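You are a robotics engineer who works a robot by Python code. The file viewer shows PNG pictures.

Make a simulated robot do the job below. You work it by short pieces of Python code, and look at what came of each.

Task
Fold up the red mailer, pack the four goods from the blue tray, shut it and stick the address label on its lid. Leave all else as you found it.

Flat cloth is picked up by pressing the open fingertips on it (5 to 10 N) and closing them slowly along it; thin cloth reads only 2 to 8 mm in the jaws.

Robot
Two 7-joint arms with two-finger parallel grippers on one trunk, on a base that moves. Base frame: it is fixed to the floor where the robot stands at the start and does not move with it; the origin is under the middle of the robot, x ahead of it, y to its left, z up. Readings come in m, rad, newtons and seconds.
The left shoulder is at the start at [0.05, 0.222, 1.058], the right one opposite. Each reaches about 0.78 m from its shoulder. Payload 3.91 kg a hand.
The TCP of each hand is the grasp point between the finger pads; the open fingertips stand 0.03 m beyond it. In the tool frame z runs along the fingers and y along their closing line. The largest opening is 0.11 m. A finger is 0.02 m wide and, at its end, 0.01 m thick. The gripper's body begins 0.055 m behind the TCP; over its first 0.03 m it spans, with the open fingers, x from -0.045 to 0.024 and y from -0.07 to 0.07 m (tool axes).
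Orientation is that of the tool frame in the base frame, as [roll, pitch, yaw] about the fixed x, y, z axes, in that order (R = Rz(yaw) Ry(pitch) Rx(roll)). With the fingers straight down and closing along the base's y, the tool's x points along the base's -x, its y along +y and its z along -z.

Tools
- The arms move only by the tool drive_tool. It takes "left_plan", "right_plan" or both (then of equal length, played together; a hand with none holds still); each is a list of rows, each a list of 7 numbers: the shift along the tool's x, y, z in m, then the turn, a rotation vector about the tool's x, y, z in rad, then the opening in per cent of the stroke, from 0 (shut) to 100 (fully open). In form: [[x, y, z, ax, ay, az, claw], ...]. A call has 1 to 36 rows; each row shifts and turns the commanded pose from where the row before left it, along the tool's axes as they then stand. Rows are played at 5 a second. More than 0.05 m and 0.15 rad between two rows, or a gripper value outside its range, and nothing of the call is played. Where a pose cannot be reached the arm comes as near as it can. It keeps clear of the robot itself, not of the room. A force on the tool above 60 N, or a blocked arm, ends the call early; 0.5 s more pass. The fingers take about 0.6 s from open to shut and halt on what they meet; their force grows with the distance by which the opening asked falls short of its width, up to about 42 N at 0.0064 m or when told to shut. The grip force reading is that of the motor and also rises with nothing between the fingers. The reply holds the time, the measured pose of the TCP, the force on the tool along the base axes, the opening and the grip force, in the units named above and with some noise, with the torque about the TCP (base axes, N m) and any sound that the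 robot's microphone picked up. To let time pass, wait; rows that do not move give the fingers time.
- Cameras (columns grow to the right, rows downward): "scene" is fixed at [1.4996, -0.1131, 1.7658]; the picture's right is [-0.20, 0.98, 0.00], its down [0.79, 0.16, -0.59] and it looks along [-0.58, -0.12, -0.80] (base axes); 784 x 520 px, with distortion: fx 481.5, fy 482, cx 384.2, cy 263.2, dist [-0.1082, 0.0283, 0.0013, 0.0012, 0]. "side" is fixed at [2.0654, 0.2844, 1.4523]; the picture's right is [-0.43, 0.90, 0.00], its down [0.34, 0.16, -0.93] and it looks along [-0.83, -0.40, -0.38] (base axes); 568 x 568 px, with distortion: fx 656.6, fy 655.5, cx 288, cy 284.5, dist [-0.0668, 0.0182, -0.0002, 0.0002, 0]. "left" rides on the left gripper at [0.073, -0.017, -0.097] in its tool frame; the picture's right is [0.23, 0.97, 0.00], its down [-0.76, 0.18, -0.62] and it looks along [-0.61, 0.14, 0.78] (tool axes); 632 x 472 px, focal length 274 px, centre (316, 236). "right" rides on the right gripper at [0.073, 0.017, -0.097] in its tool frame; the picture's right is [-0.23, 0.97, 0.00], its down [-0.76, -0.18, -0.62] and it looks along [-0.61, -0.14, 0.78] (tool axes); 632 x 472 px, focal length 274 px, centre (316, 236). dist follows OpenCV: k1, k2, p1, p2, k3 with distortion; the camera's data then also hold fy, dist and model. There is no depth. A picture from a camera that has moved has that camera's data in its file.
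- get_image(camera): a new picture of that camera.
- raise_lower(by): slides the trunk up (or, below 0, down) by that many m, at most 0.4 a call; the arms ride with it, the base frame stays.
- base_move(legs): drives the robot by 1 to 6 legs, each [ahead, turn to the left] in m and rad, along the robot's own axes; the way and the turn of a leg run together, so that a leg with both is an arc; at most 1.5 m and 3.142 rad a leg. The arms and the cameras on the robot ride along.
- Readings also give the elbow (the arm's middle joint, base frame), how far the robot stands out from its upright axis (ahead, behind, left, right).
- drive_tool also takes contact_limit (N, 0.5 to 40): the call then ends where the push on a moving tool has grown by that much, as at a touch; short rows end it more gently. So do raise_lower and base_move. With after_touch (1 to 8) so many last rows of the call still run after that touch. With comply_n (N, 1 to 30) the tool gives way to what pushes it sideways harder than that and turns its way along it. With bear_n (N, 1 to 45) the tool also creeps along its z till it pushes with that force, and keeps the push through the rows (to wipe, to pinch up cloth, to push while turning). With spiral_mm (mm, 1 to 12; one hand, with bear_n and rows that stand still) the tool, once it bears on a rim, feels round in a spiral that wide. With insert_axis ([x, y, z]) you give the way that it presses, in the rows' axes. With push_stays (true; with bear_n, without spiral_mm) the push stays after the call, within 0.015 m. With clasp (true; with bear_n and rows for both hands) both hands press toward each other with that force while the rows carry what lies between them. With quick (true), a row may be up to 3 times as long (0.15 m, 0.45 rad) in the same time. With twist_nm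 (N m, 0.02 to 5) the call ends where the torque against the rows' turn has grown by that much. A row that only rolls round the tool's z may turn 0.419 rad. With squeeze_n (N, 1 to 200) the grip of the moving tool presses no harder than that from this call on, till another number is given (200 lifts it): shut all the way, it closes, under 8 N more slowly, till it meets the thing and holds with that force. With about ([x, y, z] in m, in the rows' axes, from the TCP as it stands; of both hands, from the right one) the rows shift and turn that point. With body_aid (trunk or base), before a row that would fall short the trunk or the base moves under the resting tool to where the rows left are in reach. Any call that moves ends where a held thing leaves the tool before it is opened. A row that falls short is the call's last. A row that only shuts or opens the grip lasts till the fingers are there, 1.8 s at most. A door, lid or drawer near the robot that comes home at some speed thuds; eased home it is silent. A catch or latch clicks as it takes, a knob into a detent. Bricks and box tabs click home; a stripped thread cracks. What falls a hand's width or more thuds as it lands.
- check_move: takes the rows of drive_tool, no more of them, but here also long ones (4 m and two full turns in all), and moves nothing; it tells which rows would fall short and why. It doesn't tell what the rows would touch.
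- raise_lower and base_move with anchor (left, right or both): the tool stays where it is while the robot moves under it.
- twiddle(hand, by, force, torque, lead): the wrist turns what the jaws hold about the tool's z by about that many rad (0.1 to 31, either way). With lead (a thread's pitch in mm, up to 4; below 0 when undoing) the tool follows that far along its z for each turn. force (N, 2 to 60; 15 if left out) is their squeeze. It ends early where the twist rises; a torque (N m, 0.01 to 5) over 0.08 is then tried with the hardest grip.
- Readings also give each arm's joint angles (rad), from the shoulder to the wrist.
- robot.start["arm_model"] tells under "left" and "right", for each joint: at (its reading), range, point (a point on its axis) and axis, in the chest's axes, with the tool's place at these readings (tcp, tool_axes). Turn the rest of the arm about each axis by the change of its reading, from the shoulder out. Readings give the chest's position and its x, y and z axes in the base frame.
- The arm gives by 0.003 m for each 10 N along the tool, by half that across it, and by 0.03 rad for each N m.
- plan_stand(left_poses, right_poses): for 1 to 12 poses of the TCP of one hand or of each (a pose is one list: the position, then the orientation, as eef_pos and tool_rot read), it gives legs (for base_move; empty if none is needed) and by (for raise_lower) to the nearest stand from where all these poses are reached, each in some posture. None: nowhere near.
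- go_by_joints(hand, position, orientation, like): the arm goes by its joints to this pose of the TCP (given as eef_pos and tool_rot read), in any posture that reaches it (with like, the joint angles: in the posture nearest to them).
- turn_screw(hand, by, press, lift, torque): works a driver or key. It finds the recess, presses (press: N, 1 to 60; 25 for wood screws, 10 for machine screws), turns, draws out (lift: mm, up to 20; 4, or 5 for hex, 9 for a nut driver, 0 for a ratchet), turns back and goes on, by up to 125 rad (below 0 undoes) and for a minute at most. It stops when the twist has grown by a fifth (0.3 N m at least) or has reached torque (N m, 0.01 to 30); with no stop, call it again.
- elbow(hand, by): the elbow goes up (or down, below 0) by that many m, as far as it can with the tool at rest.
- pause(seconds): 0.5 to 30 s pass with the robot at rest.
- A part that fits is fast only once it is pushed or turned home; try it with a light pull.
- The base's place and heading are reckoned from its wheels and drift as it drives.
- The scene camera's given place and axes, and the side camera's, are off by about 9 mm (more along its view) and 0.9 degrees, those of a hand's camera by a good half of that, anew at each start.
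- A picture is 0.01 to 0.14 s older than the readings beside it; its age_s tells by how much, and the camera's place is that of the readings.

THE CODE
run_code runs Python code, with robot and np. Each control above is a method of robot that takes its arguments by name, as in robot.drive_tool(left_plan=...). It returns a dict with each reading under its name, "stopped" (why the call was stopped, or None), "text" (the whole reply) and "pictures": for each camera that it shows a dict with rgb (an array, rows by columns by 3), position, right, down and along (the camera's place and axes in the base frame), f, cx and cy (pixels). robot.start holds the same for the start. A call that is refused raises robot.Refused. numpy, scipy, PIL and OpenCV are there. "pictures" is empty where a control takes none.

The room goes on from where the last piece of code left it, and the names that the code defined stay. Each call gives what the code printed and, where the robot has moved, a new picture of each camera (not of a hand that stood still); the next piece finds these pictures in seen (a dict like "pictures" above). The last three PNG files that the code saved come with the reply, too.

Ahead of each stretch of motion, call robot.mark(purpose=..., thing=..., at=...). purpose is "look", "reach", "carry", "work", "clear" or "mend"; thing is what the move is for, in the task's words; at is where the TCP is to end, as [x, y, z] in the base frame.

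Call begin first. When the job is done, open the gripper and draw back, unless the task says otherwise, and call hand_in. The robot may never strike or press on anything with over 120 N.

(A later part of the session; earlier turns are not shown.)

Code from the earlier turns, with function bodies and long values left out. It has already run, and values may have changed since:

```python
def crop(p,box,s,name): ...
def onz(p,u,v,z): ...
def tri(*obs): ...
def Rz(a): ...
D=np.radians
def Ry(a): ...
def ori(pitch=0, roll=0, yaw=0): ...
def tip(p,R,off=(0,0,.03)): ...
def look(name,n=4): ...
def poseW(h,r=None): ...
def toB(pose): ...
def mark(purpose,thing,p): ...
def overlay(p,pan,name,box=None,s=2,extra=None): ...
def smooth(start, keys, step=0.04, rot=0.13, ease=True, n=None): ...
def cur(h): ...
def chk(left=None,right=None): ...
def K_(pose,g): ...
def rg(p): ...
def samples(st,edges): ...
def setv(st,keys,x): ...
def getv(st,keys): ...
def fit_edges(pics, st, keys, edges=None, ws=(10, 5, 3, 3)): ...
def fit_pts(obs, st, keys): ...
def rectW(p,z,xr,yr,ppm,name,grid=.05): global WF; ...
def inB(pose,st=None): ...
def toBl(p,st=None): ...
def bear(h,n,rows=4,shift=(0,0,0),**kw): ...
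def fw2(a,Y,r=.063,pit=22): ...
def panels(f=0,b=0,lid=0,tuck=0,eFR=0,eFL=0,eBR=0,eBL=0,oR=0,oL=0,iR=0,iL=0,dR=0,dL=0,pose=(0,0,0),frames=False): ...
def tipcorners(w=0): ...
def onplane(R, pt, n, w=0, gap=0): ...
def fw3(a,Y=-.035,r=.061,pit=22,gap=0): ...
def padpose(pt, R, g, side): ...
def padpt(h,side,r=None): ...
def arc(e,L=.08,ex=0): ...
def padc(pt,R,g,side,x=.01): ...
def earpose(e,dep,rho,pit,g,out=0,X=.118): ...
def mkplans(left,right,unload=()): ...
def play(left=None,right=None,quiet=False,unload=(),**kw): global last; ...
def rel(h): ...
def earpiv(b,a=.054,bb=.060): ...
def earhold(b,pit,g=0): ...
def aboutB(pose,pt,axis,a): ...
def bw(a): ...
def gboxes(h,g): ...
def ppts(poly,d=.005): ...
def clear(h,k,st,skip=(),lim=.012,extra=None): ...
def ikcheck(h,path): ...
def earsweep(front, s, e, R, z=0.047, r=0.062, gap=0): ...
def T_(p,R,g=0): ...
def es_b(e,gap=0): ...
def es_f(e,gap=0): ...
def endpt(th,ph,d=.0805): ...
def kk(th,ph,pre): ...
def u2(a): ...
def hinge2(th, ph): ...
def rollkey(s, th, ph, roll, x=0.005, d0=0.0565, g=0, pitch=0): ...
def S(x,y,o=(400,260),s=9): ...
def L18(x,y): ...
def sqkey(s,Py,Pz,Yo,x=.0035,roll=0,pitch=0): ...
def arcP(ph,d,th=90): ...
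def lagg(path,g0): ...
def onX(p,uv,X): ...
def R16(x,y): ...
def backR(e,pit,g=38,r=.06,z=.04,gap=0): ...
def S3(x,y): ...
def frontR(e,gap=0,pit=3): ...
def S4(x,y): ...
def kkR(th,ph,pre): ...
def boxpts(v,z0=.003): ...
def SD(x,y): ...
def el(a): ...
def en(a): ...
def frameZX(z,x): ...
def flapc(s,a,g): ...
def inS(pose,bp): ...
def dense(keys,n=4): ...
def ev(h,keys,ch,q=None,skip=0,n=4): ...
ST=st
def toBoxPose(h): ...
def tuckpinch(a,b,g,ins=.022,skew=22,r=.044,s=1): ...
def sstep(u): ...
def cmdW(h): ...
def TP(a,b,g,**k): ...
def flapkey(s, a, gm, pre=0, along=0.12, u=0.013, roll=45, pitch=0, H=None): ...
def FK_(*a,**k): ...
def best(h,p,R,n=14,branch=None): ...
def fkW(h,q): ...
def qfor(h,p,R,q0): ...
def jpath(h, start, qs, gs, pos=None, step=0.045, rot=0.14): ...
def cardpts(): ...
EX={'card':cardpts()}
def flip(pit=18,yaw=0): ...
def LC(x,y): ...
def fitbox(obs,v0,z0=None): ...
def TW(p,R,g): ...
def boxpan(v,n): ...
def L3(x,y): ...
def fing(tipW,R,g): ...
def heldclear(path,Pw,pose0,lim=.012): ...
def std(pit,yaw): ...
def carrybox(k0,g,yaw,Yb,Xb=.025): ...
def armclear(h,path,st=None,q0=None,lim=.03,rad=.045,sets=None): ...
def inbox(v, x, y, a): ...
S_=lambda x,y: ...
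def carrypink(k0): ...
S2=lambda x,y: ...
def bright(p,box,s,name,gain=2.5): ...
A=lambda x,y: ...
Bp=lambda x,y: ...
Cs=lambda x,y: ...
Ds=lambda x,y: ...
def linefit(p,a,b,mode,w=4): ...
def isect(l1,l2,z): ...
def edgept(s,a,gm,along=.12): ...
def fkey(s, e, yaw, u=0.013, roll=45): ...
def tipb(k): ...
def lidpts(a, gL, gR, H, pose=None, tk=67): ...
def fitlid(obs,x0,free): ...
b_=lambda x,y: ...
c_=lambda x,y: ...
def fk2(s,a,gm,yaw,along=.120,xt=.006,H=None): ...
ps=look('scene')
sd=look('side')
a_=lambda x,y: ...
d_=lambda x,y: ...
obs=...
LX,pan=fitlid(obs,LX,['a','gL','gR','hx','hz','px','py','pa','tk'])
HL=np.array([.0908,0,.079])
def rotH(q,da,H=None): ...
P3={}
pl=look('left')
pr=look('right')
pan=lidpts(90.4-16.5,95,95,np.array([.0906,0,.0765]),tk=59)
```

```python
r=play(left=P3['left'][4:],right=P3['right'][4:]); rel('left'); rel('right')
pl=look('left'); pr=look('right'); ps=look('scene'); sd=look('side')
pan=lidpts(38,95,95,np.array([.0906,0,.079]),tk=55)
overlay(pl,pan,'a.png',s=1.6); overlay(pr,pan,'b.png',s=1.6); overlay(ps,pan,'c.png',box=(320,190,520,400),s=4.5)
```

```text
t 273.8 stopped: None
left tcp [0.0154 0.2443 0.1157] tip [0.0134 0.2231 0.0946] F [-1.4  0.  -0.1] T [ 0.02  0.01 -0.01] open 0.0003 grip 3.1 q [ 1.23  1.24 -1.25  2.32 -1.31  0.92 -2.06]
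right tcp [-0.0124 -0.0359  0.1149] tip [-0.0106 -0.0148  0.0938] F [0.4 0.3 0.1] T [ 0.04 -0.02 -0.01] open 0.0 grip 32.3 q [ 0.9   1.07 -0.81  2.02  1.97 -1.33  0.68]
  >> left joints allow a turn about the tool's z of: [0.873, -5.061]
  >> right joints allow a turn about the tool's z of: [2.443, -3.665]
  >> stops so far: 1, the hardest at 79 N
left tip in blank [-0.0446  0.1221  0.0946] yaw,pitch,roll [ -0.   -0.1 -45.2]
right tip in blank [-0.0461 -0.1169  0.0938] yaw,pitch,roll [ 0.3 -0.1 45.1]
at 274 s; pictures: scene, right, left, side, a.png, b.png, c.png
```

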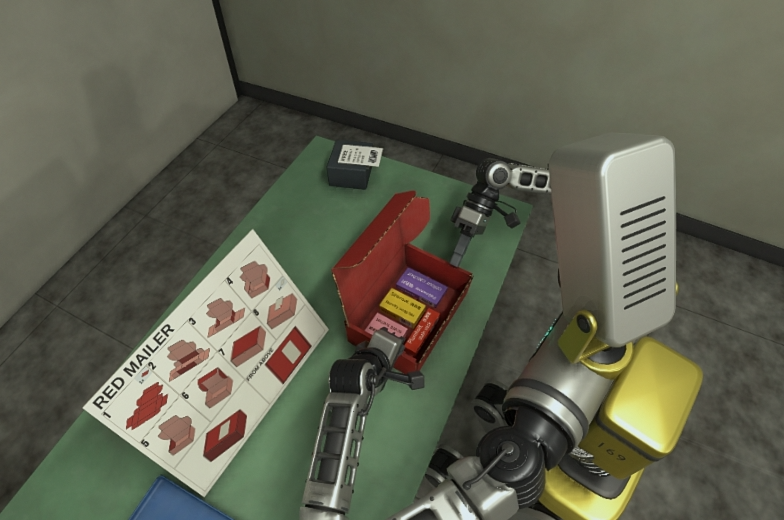

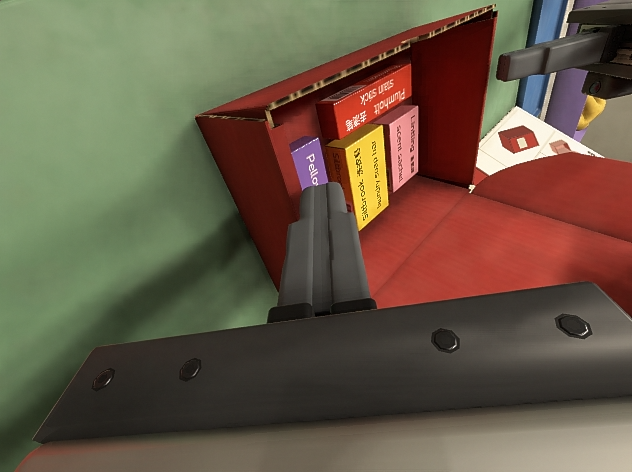

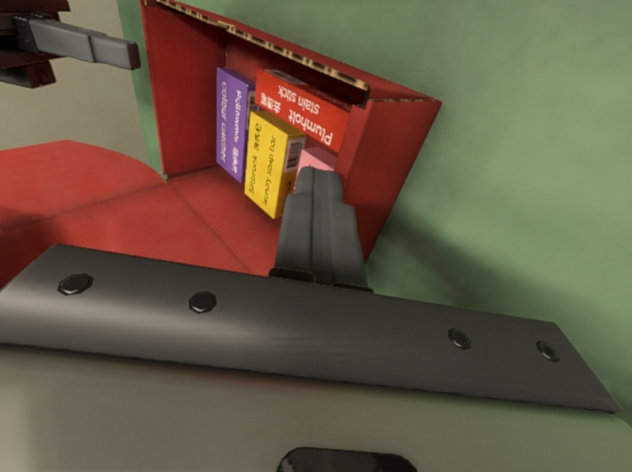

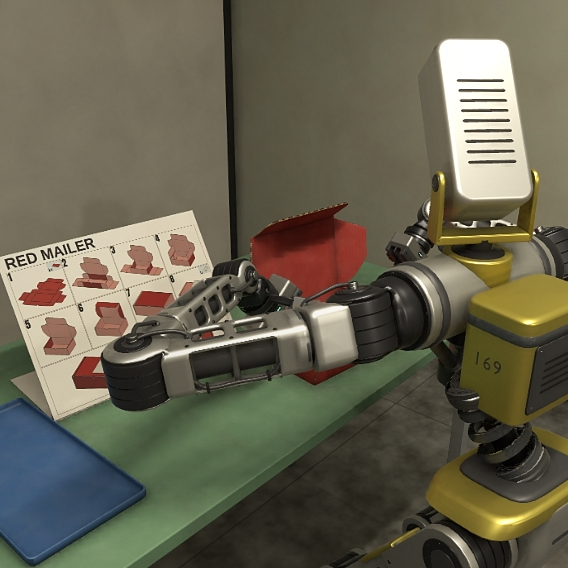

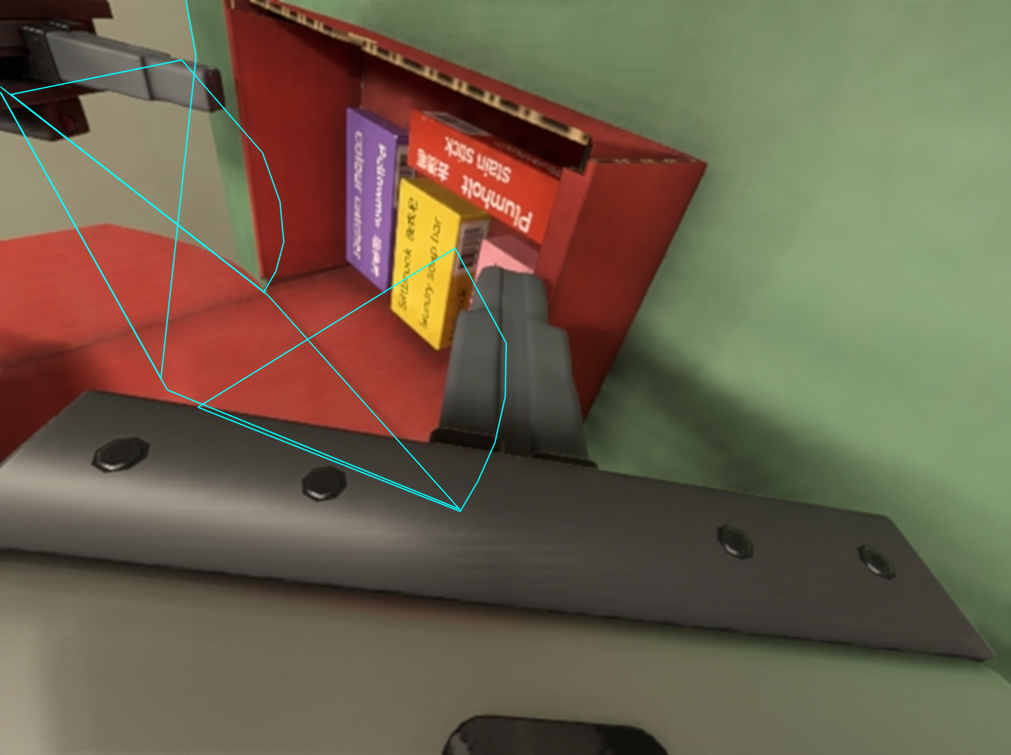

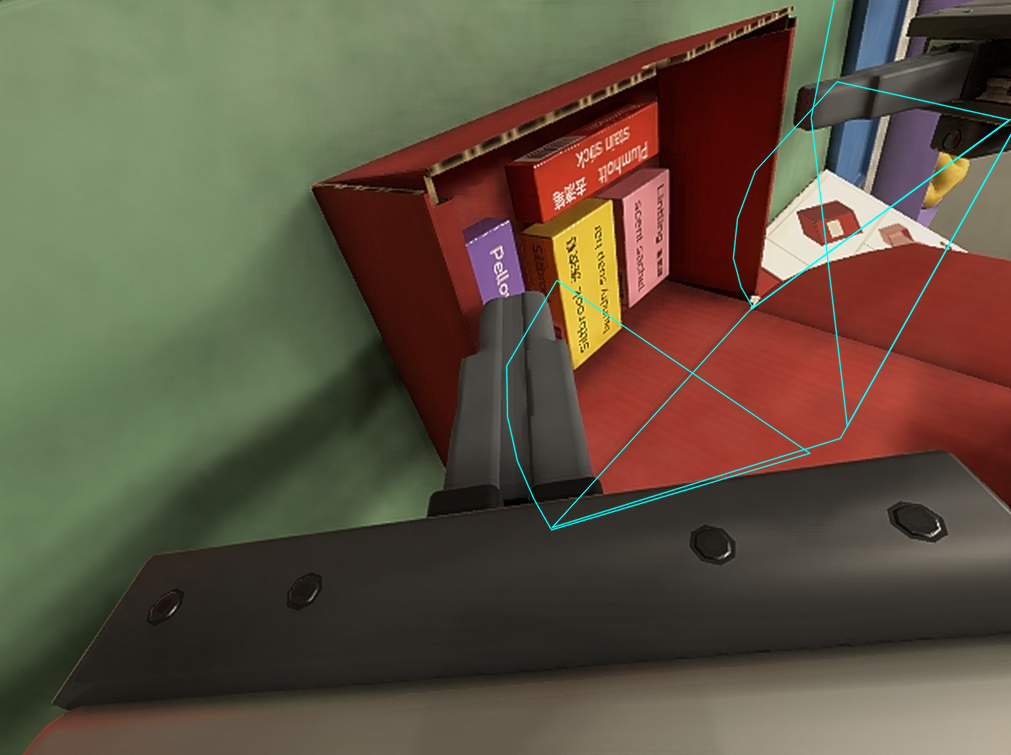

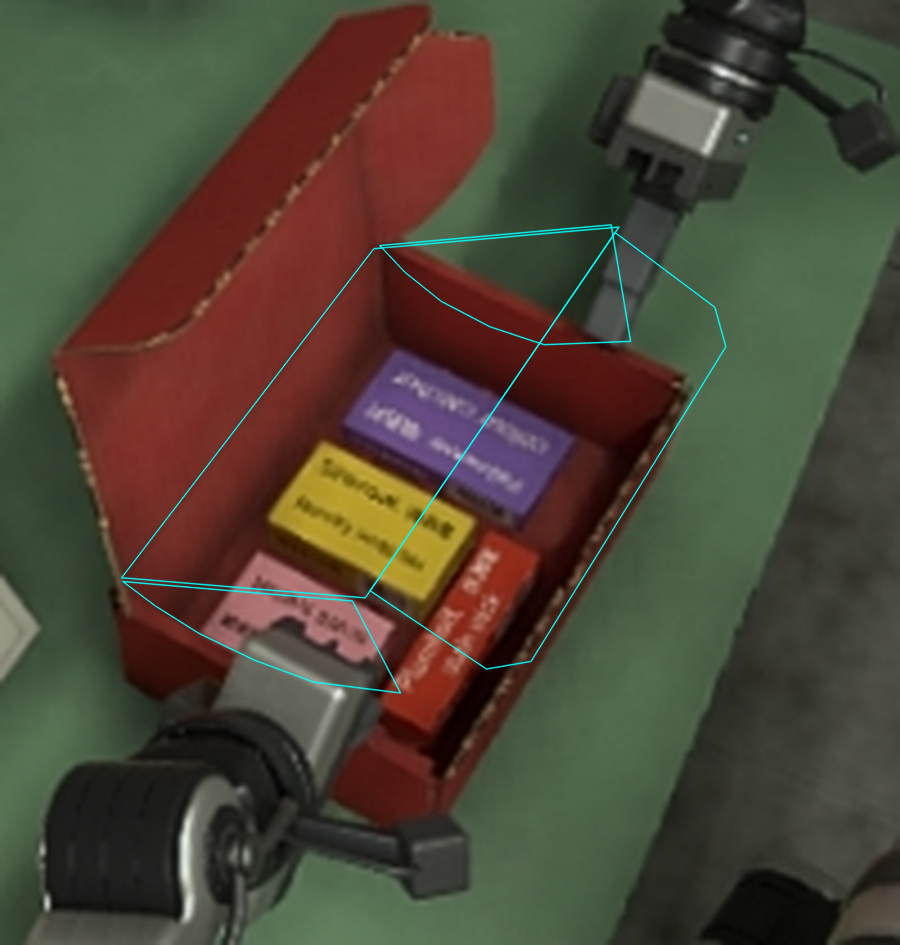

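```python
pl=look('left',6); pr=look('right',6); ps=look('scene',6); sd=look('side',6)
crop(ps,(310,170,490,390),4.6,'a.png'); crop(sd,(230,185,390,315),6.3,'b.png')
print(r['text'])
```

```text
time_s: 273.8
left_eef_pos: [1.0684, -0.1677, 0.915]
left_tool_rot: [-2.353, -0.001, 1.203]
left_wrist_force: [0.4, 1.3, -0.1]
left_ft_torque: [0.0, -0.02, -0.01]
left_opening: 0.0003
left_grasp_force: 3.1
left_joint angles: [1.227, 1.243, -1.255, 2.32, -1.314, 0.916, -2.065]
left_elbow: [1.4819, -0.1911, 1.033]
right_eef_pos: [0.8061, -0.0653, 0.9142]
right_tool_rot: [2.354, -0.002, 1.208]
right_wrist_force: [0.2, -0.5, 0.1]
right_ft_torque: [-0.03, -0.03, -0.01]
right_opening: 0.0
right_grasp_force: 32.3
right_joint angles: [0.902, 1.07, -0.806, 2.016, 1.969, -1.333, 0.677]
right_elbow: [0.6156, 0.254, 0.977]
left joints allow a turn about the tool's z of: [0.873, -5.061]
right joints allow a turn about the tool's z of: [2.443, -3.665]
trunk travel left (down, up): [-0.302, 0.18]
robot x, y, heading: [1.1176, 0.1847, -2.067]
stands out: [0.44, 0.293, 0.562, 0.549]
chest position: [1.1193, 0.1859, 1.062]
chest axes: [[-0.4765, -0.8792, 0.0], [0.8792, -0.4765, 0.0], [0.0, 0.0, 1.0]]
stops so far: 1, the hardest at 79 N
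at 274 s; pictures: a.png, b.png
```

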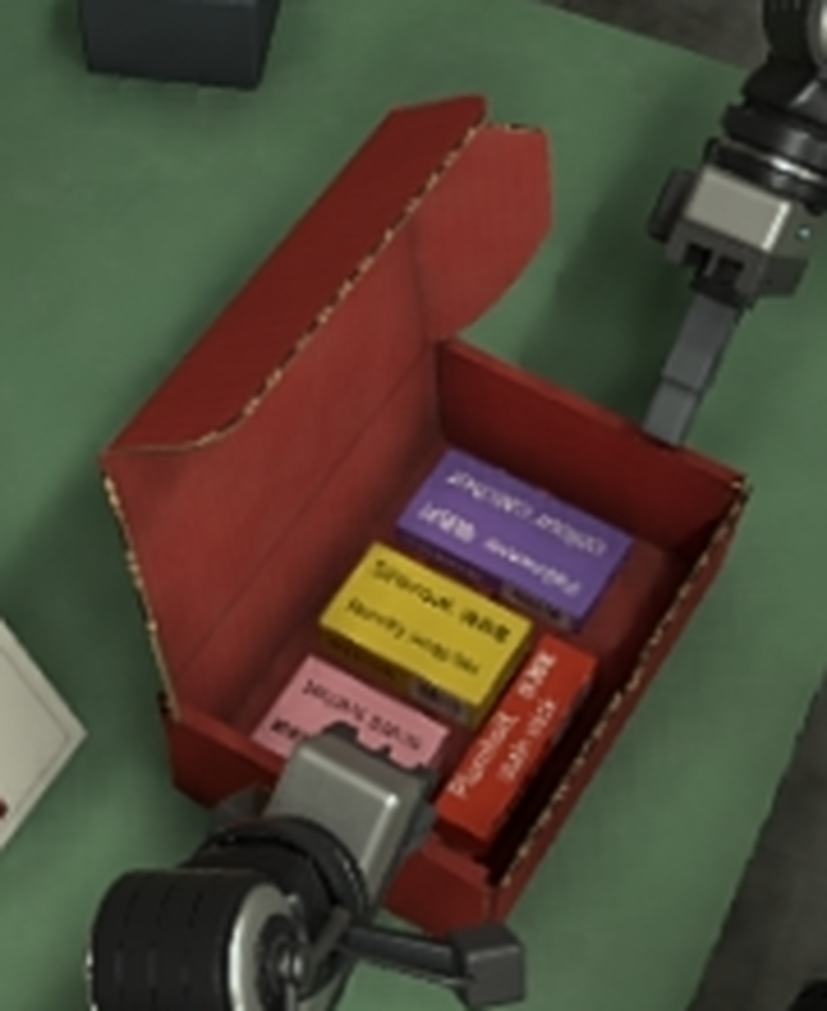

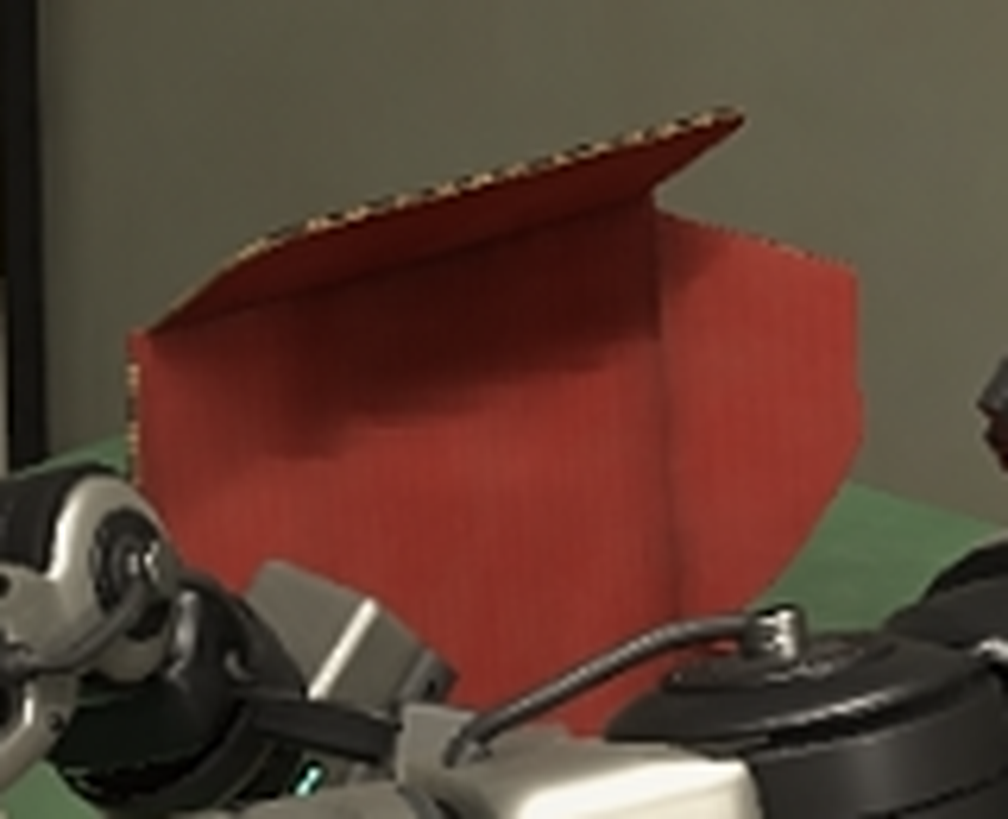

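```python
d_=lambda x,y:S(x,y,(310,170),4.6); c_=lambda x,y:S(x,y,(230,185),6.3); a_=lambda x,y:S(x,y,(0,0),1.6)
obs=[(ps,'lid',2,d_(103,457)),(ps,'lid',1,d_(393,110)),(ps,'dR',5,d_(545,130)),(ps,'dR',4,d_(551,226)),(ps,'dL',5,d_(153,625)),(ps,'dL',(5,6),d_(125,540)),(ps,'dR',0,d_(437,342)),
(ps,'tuck',(2,3),d_(250,402)),(ps,'tuck',(2,3),d_(465,145)),
(sd,'lid',2,c_(135,331)),(sd,'lid',1,c_(652,193)),(sd,'dR',5,c_(856,272)),(sd,'dR',4,c_(862,438)),(sd,'dL',(5,6),c_(132,450)),(sd,'dR',(0,6),c_(660,330)),(sd,'dR',(0,6),c_(678,600)),(sd,'tuck',(2,3),c_(320,222)),(sd,'tuck',(2,3),c_(700,118)),
(pl,'dR',4,a_(108,224)),(pl,'dR',(0,6),a_(240,302)),(pl,'dR',(0,6),a_(10,370)),(pl,'lid',(0,1),a_(400,430)),(pr,'dL',4,a_(910,244)),(pr,'dL',(0,6),a_(800,320)),(pr,'dL',(0,6),a_(1000,385)),(pr,'lid',(0,1),a_(620,450))]
LX.update(a=95,gL=45,gR=45,tk=60,hx=90.8,hz=79,px=46.3,py=97.3,pa=-5.4)
LX,pan=fitlid(obs,LX,['a','gL','gR','hx','hz','px','py','pa','tk'])
ST['pose']=(LX['px']/1000,LX['py']/1000,LX['pa'])
pan.update({k:v for k,v in panels(**ST).items() if k in('oL','oR','front')})
overlay(ps,pan,'a.png',box=(310,170,490,390),s=4.6); overlay(pl,pan,'b.png',s=1.6); overlay(pr,pan,'c.png',s=1.6)
```

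```text
{'a': 96.6, 'gL': 49.8, 'gR': 53.4, 'hx': 91.3, 'hz': 76.3, 'px': 47.0, 'py': 98.8, 'pa': -5.1, 'tk': 56.9} [ -0.3   1.6   1.4  -0.1   1.8   2.2   0.9  -1.2   0.6   4.8   0.7  -4.2
   0.5   0.4  -1.6  -0.6   2.6  -0.2   0.7   0.6   0.8   0.5  -1.4  -0.
  -0.7   0.3  -0.    0.5  -6.1   2.2   1.5   0.6 -93.4   7.2   0.3  -2.1
  -0.4 -58.9   0.2   0.5   0.3   0.2  -1.4]
at 274 s; pictures: a.png, b.png, c.png
```

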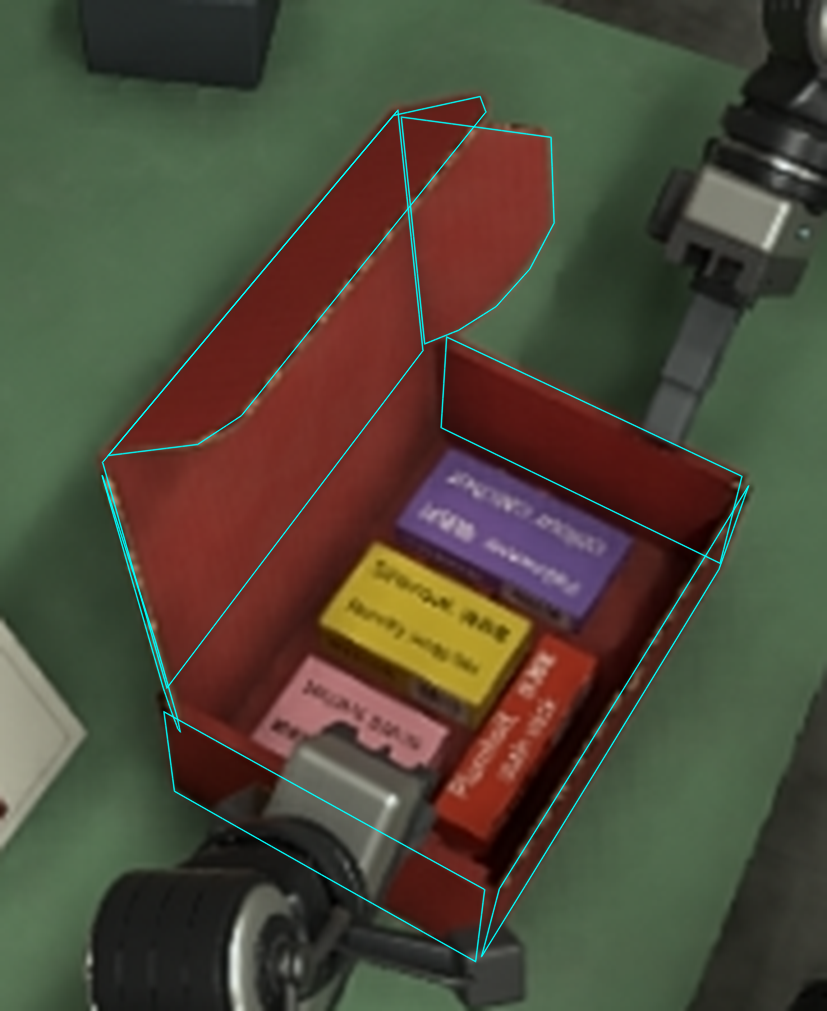

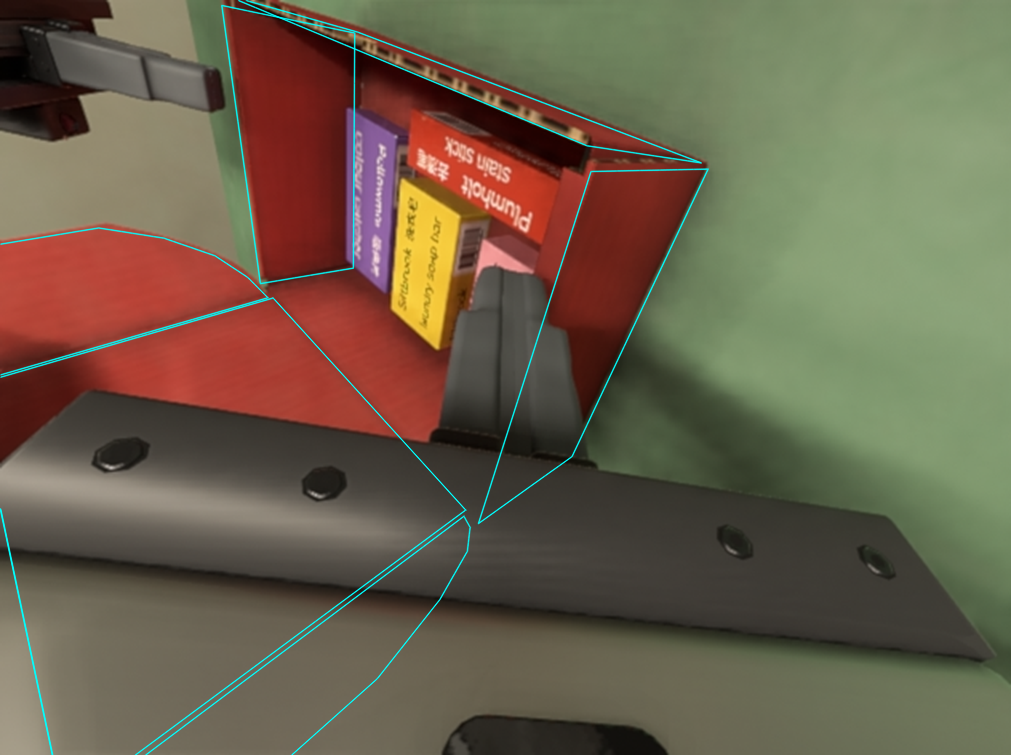

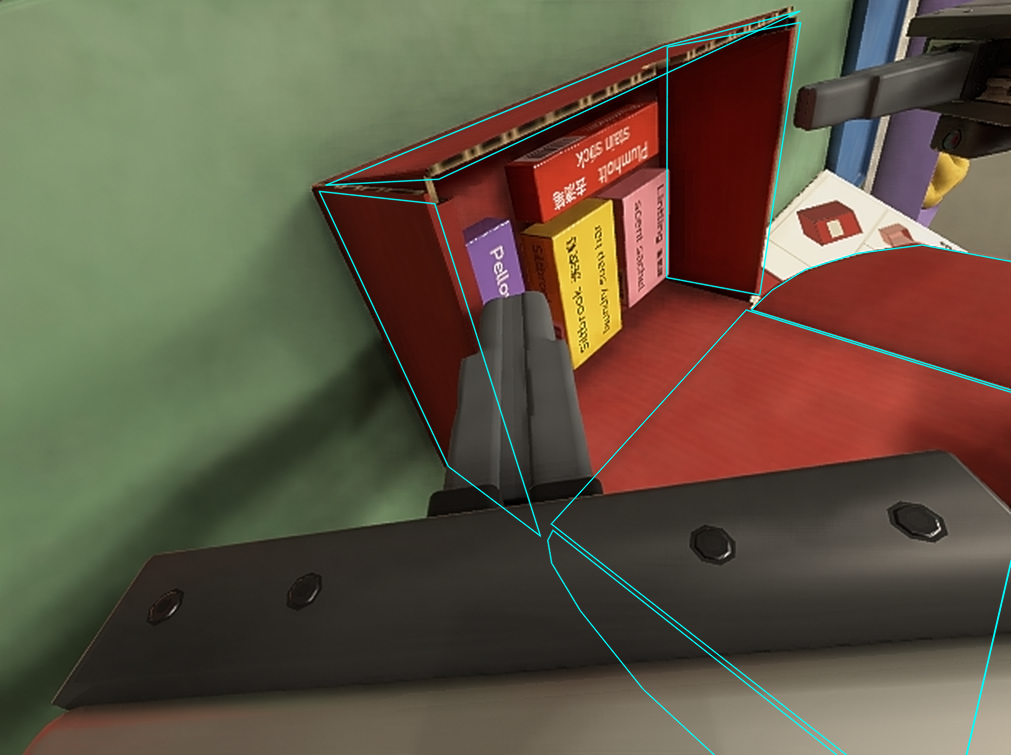

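```python
ST['pose']=(.0466,.0982,-5.2); HL=np.array([.091,0,.0785]); al=96.6; ST.update(lid=180-al-85,dL=50,dR=53,tuck=57)
def fk3(s,a,gm,gap=0,along=.124,d=.031,yaw=0):
    M=Rz(D(s*yaw)); R=M@ori(0,-s*45,0); f=np.sin(D(gm))*en(a)+[0,s*np.cos(D(gm)),0]; no=-np.cos(D(gm))*en(a)+[0,s*np.sin(D(gm)),0]
    cc=HL+along*el(a)+[0,s*.1192,0]+d*f+(.0022+.0035+gap)*no+M@np.array([.007,0,0])
    return K_(inB(tip(cc,R,(0,-s*.005,.025))),0)
P4={}
for h,s,g0 in(('left',1,50),('right',-1,53)):
    Rn=ori(0,-s*45,0)
    P4[h]=smooth(cur(h),[T_([-.03,s*.155,.13],Rn,0),T_([.025,s*.187,.18],Rn,0),T_([.07,s*.178,.198],Rn,0),fk3(s,al,g0,gap=.006)],step=.04,n=7)
    P4[h]+=[fk3(s,al,g0+6,yaw=1),fk3(s,96,68,yaw=2),fk3(s,95,80,yaw=2),fk3(s,93.5,90,yaw=2),fk3(s,92,92,gap=-.003,yaw=2)]
    print(np.array([tipb(k) for k in P4[h]]))
    for i,k in enumerate(P4[h][:7]):
        c=clear(h,k,ST,lim=.012,extra=EX)
        if c: print(i,c)
    print(clear(h,P4[h][-1],{**ST,'lid':3,'dL':92,'dR':92},lim=.02,extra=EX))
chk(**P4)
```

```text
[[-0.0409  0.135   0.1078]
 [-0.0282  0.1571  0.1329]
 [-0.006   0.1755  0.1575]
 [ 0.0226  0.1867  0.1786]
 [ 0.0568  0.1828  0.1953]
 [ 0.085   0.1652  0.1978]
 [ 0.0961  0.1481  0.1965]
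 [ 0.0899  0.1414  0.1972]
 [ 0.0845  0.1363  0.1975]
 [ 0.0794  0.1304  0.1975]
 [ 0.0746  0.1251  0.1971]
 [ 0.0713  0.1211  0.1964]]
4 [('dL', 'tip-', 12)]
5 [('dL', 'tip-', 11)]
6 [('dL', 'tip+', 10), ('dL', 'tip-', 5), ('dL', 'f-', 11)]
[('lid', 'tip+', 14), ('lid', 'tip-', 14), ('lid', 'f-', 16), ('dL', 'tip+', 3), ('dL', 'tip-', -2), ('dL', 'f+', 17), ('dL', 'f-', 6)]
[[-0.0426 -0.132   0.1064]
 [-0.0294 -0.1558  0.1309]
 [-0.0075 -0.1763  0.1559]
 [ 0.0214 -0.1871  0.1778]
 [ 0.0554 -0.1819  0.1949]
 [ 0.0843 -0.1656  0.1978]
 [ 0.0947 -0.1472  0.1966]
 [ 0.0888 -0.1402  0.1973]
 [ 0.0845 -0.1363  0.1975]
 [ 0.0794 -0.1304  0.1975]
 [ 0.0746 -0.1251  0.1971]
 [ 0.0713 -0.1211  0.1964]]
6 [('dR', 'tip+', 5), ('dR', 'tip-', 10), ('dR', 'f+', 12)]
[('lid', 'tip+', 14), ('lid', 'tip-', 14), ('lid', 'f+', 16), ('dR', 'tip+', -2), ('dR', 'tip-', 3), ('dR', 'f+', 6), ('dR', 'f-', 17)]
check: every row is in reach
at 274 s; pictures: scene, side
```

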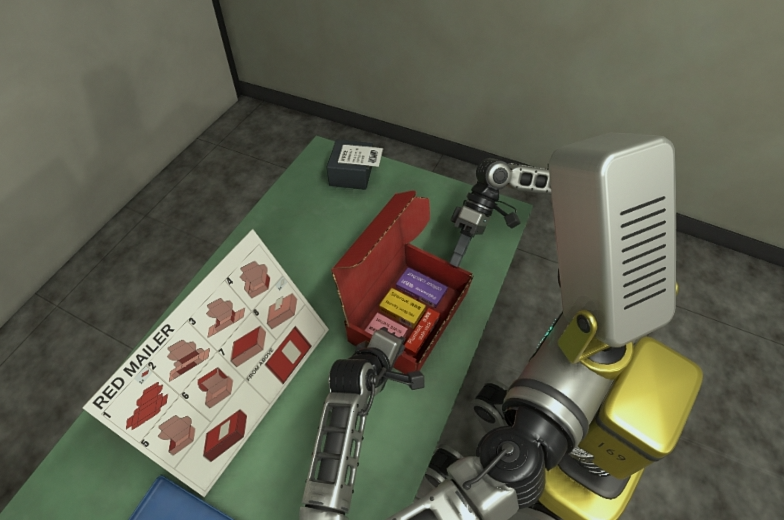

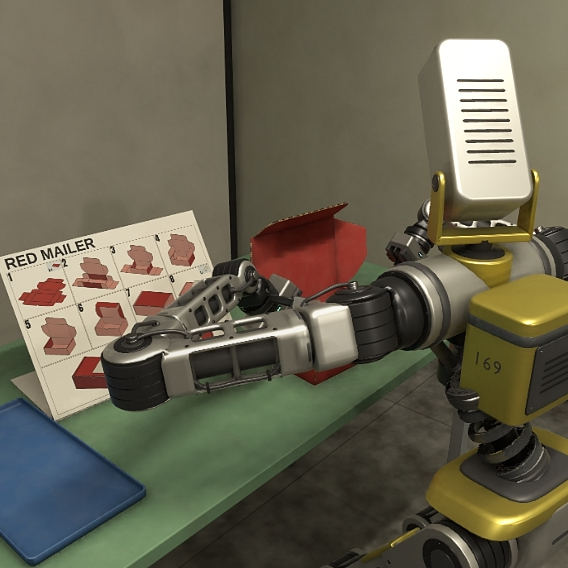

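```python
for h,s in(('left',1),('right',-1)):
    P4[h][-2]=fk3(s,93.5,90,gap=.001,yaw=2); P4[h][-1]=fk3(s,92,92,gap=-.001,yaw=2); P4[h].append(P4[h][-1]); P4[h].append(P4[h][-1])
mark('mend','dust flaps of the mailer lid',P4['left'][-1][0])
r=play(**P4); rel('left'); rel('right')
pl=look('left'); pr=look('right'); ps=look('scene'); sd=look('side')
pan=lidpts(92,92,92,np.array([.091,0,.0765]),tk=57)
overlay(pl,pan,'a.png',s=1.6); overlay(pr,pan,'b.png',s=1.6); overlay(ps,pan,'c.png',box=(310,170,490,390),s=4.6)
```

```text
t 276.7 stopped: None
left tcp [0.1305 0.2351 0.2177] tip [0.1295 0.2141 0.1963] F [ 0.9  4.2 -0.9] T [ 0.06  0.02 -0.04] open 0.0003 grip 3.2 q [ 1.48  0.98 -1.15  1.82 -1.13  1.25 -2.13]
right tcp [ 0.1044 -0.055   0.2195] tip [ 0.107  -0.0342  0.1981] F [-0.4 -4.8 -0.9] T [-0.11 -0.01 -0.02] open 0.0 grip 33.1 q [ 1.32  0.71 -0.84  1.45  1.95 -1.64  0.7 ]
  >> left joints allow a turn about the tool's z of: [0.873, -5.76]
  >> right joints allow a turn about the tool's z of: [2.443, -3.665]
  >> stops so far: 1, the hardest at 79 N
left tip in blank [0.072  0.1229 0.1963] yaw,pitch,roll [  2.2   0.1 -44.5]
right tip in blank [ 0.0721 -0.1264  0.1981] yaw,pitch,roll [-2.2 -0.2 44.4]
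at 277 s; pictures: scene, right, left, side, a.png, b.png, c.png
```

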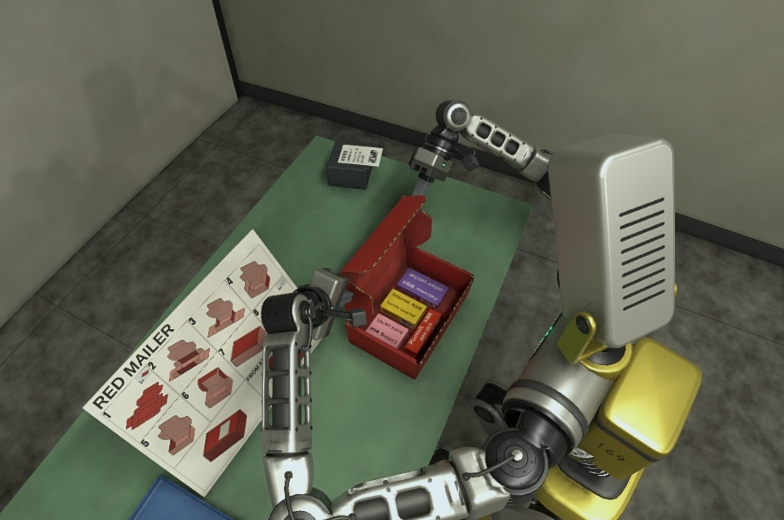

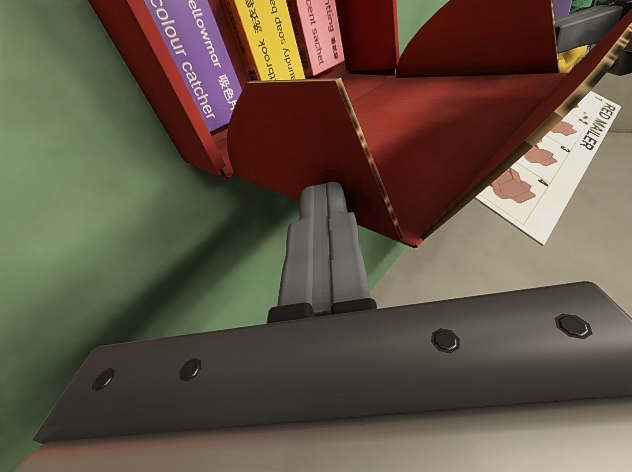

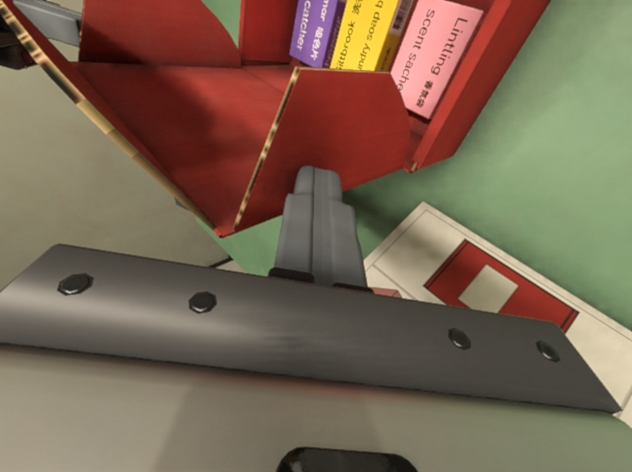

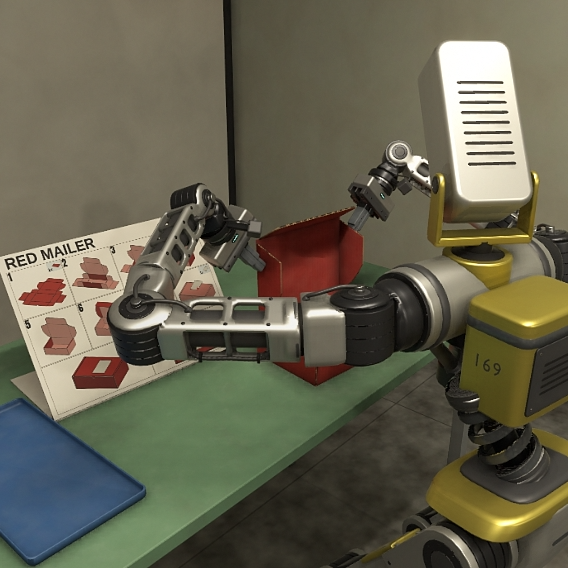

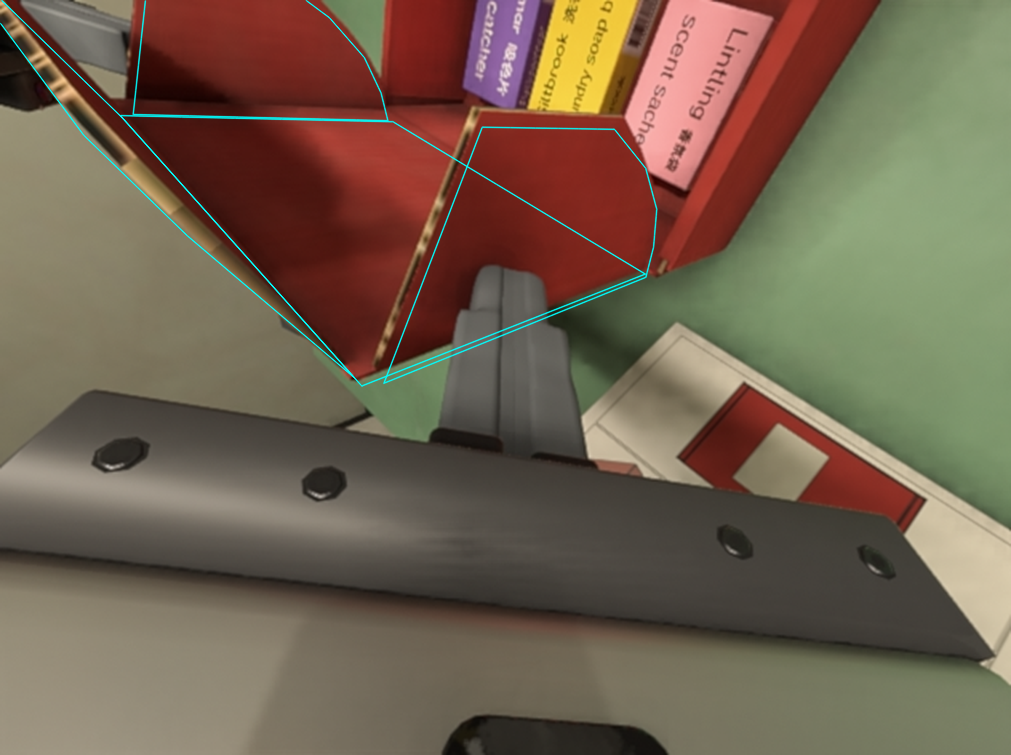

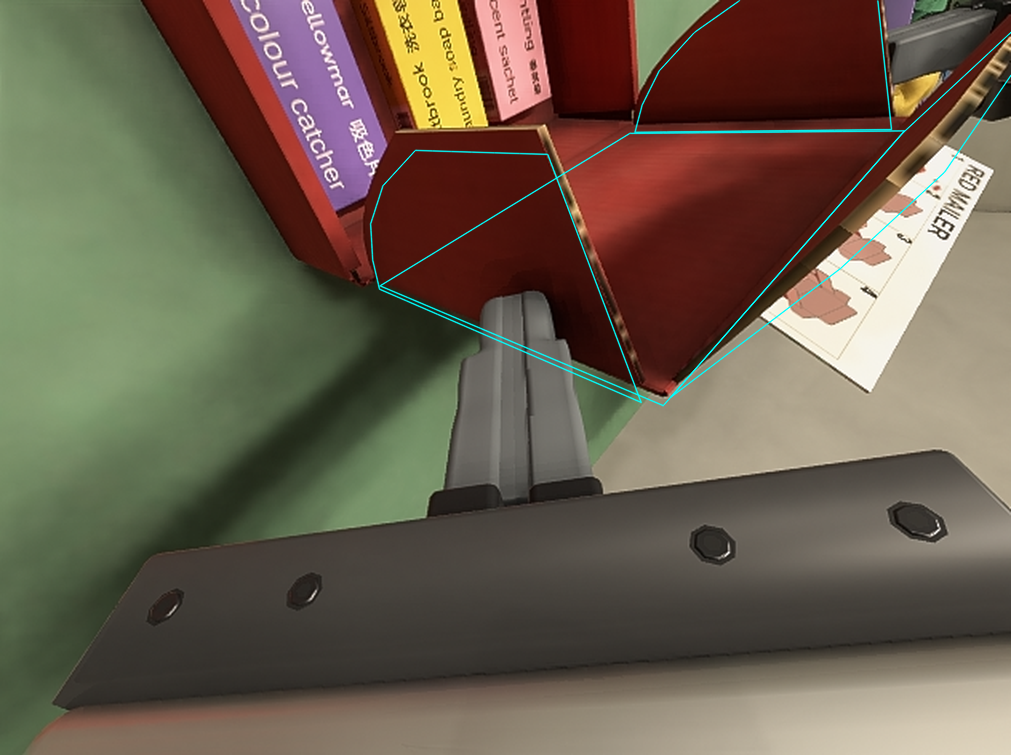

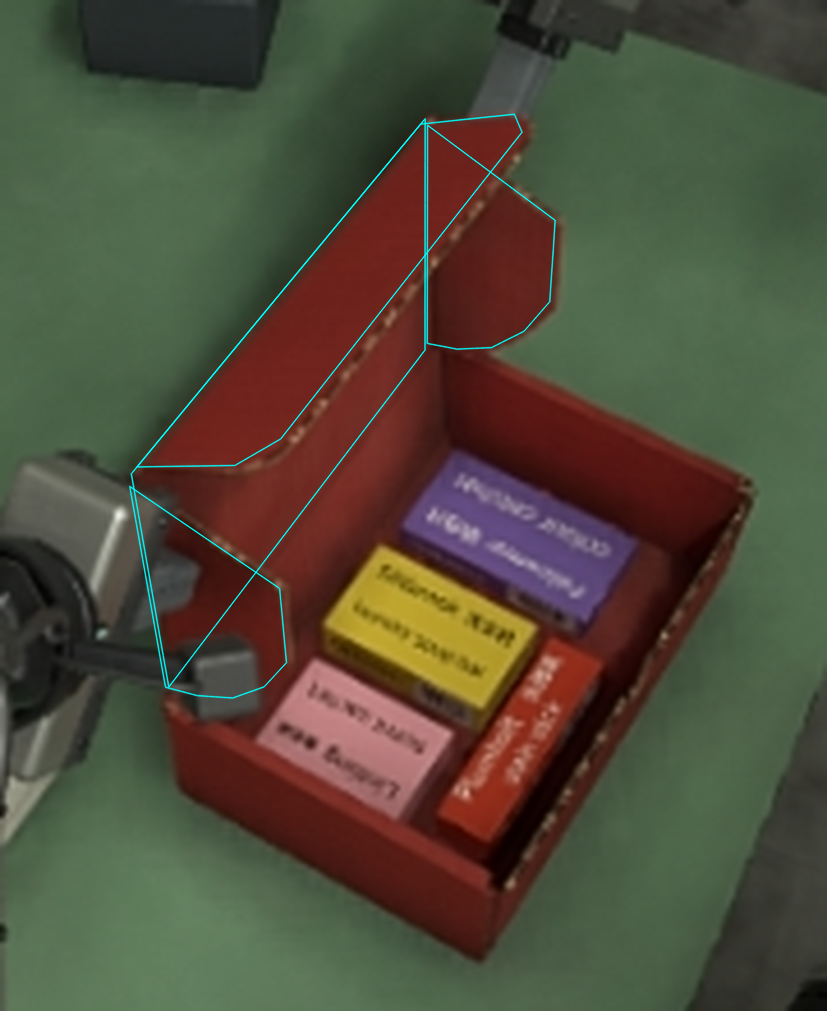

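```python
obs=[(pl,'dL',5,a_(472,110)),(pl,'dL',4,a_(622,115)),(pl,'dL',6,a_(376,366)),(pl,'dR',6,a_(127,100)),(pl,'dR',0,a_(385,106)),(pl,'lid',2,a_(352,376)),
(pr,'dR',5,a_(546,127)),(pr,'dR',4,a_(397,130)),(pr,'dR',6,a_(644,384)),(pr,'dL',6,a_(893,117)),(pr,'dL',0,a_(634,118)),(pr,'lid',1,a_(668,392)),
(ps,'dR',5,d_(561,220)),(ps,'dR',4,d_(557,306)),(ps,'dL',5,d_(284,586)),(ps,'dL',4,d_(293,662)),(ps,'lid',2,d_(133,471)),(ps,'lid',1,d_(427,118)),(ps,'tuck',(2,3),d_(292,438)),(ps,'tuck',(2,3),d_(515,160))]
LX.update(a=91,gL=92,gR=91,tk=57,hx=91,hz=78.5,px=45,py=97.5,pa=-5.2)
LX,pan=fitlid(obs,LX,['a','gL','gR','hx','hz','px','py','pa','tk'])
print([np.round(toBl(tri((ps,*d_(*u)),(sd,*v))[0]),4) for u,v in[((485,958),(316.5,385))]])
for h,s,n in(('left',1,'dL'),('right',-1,'dR')):
    p,R=poseW(h); print(h,'crease in tool x',np.round((R.T@(pan[n][6]-p))[0],4),'edge',np.round((R.T@(pan[n][5]-p))[0],4))
# box corners from the scene picture
for nm,uv,z in[('front-left foot',(485,960),0),('back-left foot',(179,788),0),('front-right top',(752,484),.081),('front-left top',(500,889),.081)]: print(nm,np.round(toBl(onz(ps,*d_(*uv),z)),4))
```

```text
{'a': 92.6, 'gL': 91.2, 'gR': 90.4, 'hx': 88.5, 'hz': 78.5, 'px': 42.7, 'py': 98.7, 'pa': -5.8, 'tk': 58.4} [ 4.3 -0.5 -3.  -0.8  0.6  5.3 -1.7  0.1  0.2  1.3  1.3  0.8 -0.7 -0.1
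  5.6 -1.5 -0.3  4.5  2.5  3.4  1.1  4.1 -0.7  1.6  2.8 -0.5  2.5 -1.7
  0.5  1.3  0.2  1.   1.8  0.5  3.3  0.4 -0.   0.  -0.7  0.4 -0.6 -0.8
 -0. ]
[array([-0.0868,  0.1251,  0.0005])]
left crease in tool x -0.0209 edge 0.0491
right crease in tool x -0.018 edge 0.052
front-left foot [-0.0871  0.1259  0.    ]
back-left foot [0.0837 0.1265 0.    ]
front-right top [-0.0903 -0.1262  0.081 ]
front-left top [-0.0898  0.1264  0.081 ]
at 277 s; pictures: none, as the robot has not moved
```

```python
ST['pose']=(.0441,.0977,-5.4); HL=np.array([.0875,0,.0785])
P5={}
das=[0,2,6,11,16,21,26,30, 33,38,43,48,53,57,59]
for h,s in(('left',1),('right',-1)):
    p,R=poseW(h); off=np.array([0,-s*.008,.028]); c0=toBl(p+R@off); c0[1]-=s*.0013; print(h,c0,rotH(c0,59))
    P5[h]=[(inB((rotH(c0,da),np.eye(3)))[0]-R@off,R,0) for da in das]
    print(tipb(P5[h][7]),tipb(P5[h][-1])); ikcheck(h,P5[h])
chk(**P5)
mark('work','mailer lid',P5['left'][-1][0])
r=play(left=P5['left'][:8],right=P5['right'][:8]); rel('left'); rel('right')
pl=look('left'); pr=look('right'); ps=look('scene')
pan=lidpts(62,93,93,HL,tk=57)
overlay(pl,pan,'a.png',s=1.6); overlay(pr,pan,'b.png',s=1.6); overlay(ps,pan,'c.png',box=(320,180,500,400),s=4.6)
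```

```text
left [0.0742 0.1183 0.2034] [-0.0264  0.1183  0.1314]
[0.0134 0.1226 0.173 ] [-0.0266  0.1226  0.1244]
left ik err 0.0002 min margins [1.49 1.37 1.42 0.23 1.57 0.75 0.88] at [ 0 14  0 14 14  0  0]
right [ 0.0752 -0.1198  0.2052] [-0.0274 -0.1198  0.1332]
[ 0.0133 -0.1241  0.175 ] [-0.0276 -0.1241  0.1261]
right ik err 0.0002 min margins [1.58 1.13 1.56 0.55 0.77 0.4  2.26] at [ 2  0  7 14  8  0  8]
check: every row is in reach
t 278.8 stopped: None
left tcp [0.069  0.2415 0.1957] tip [0.0679 0.2204 0.1744] F [-0.9  4.6  3.5] T [ 0.01  0.01 -0.01] open 0.0003 grip 3.0 q [ 1.46  1.13 -1.19  2.1  -1.14  1.12 -2.02]
right tcp [ 0.0422 -0.047   0.1974] tip [ 0.0449 -0.0261  0.1761] F [-1.4 -6.3  3.3] T [-0.02  0.06  0.03] open 0.0 grip 32.4 q [ 1.19  0.9  -0.81  1.77  2.01 -1.53  0.79]
  >> left joints allow a turn about the tool's z of: [1.047, -5.585]
  >> right joints allow a turn about the tool's z of: [2.269, -3.84]
  >> stops so far: 1, the hardest at 79 N
left tip in blank [0.0121 0.1244 0.1744] yaw,pitch,roll [  2.3   0.1 -44.7]
right tip in blank [ 0.0125 -0.1232  0.1761] yaw,pitch,roll [-2.2 -0.1 44.7]
at 279 s; pictures: scene, right, left, side, a.png, b.png, c.png
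```

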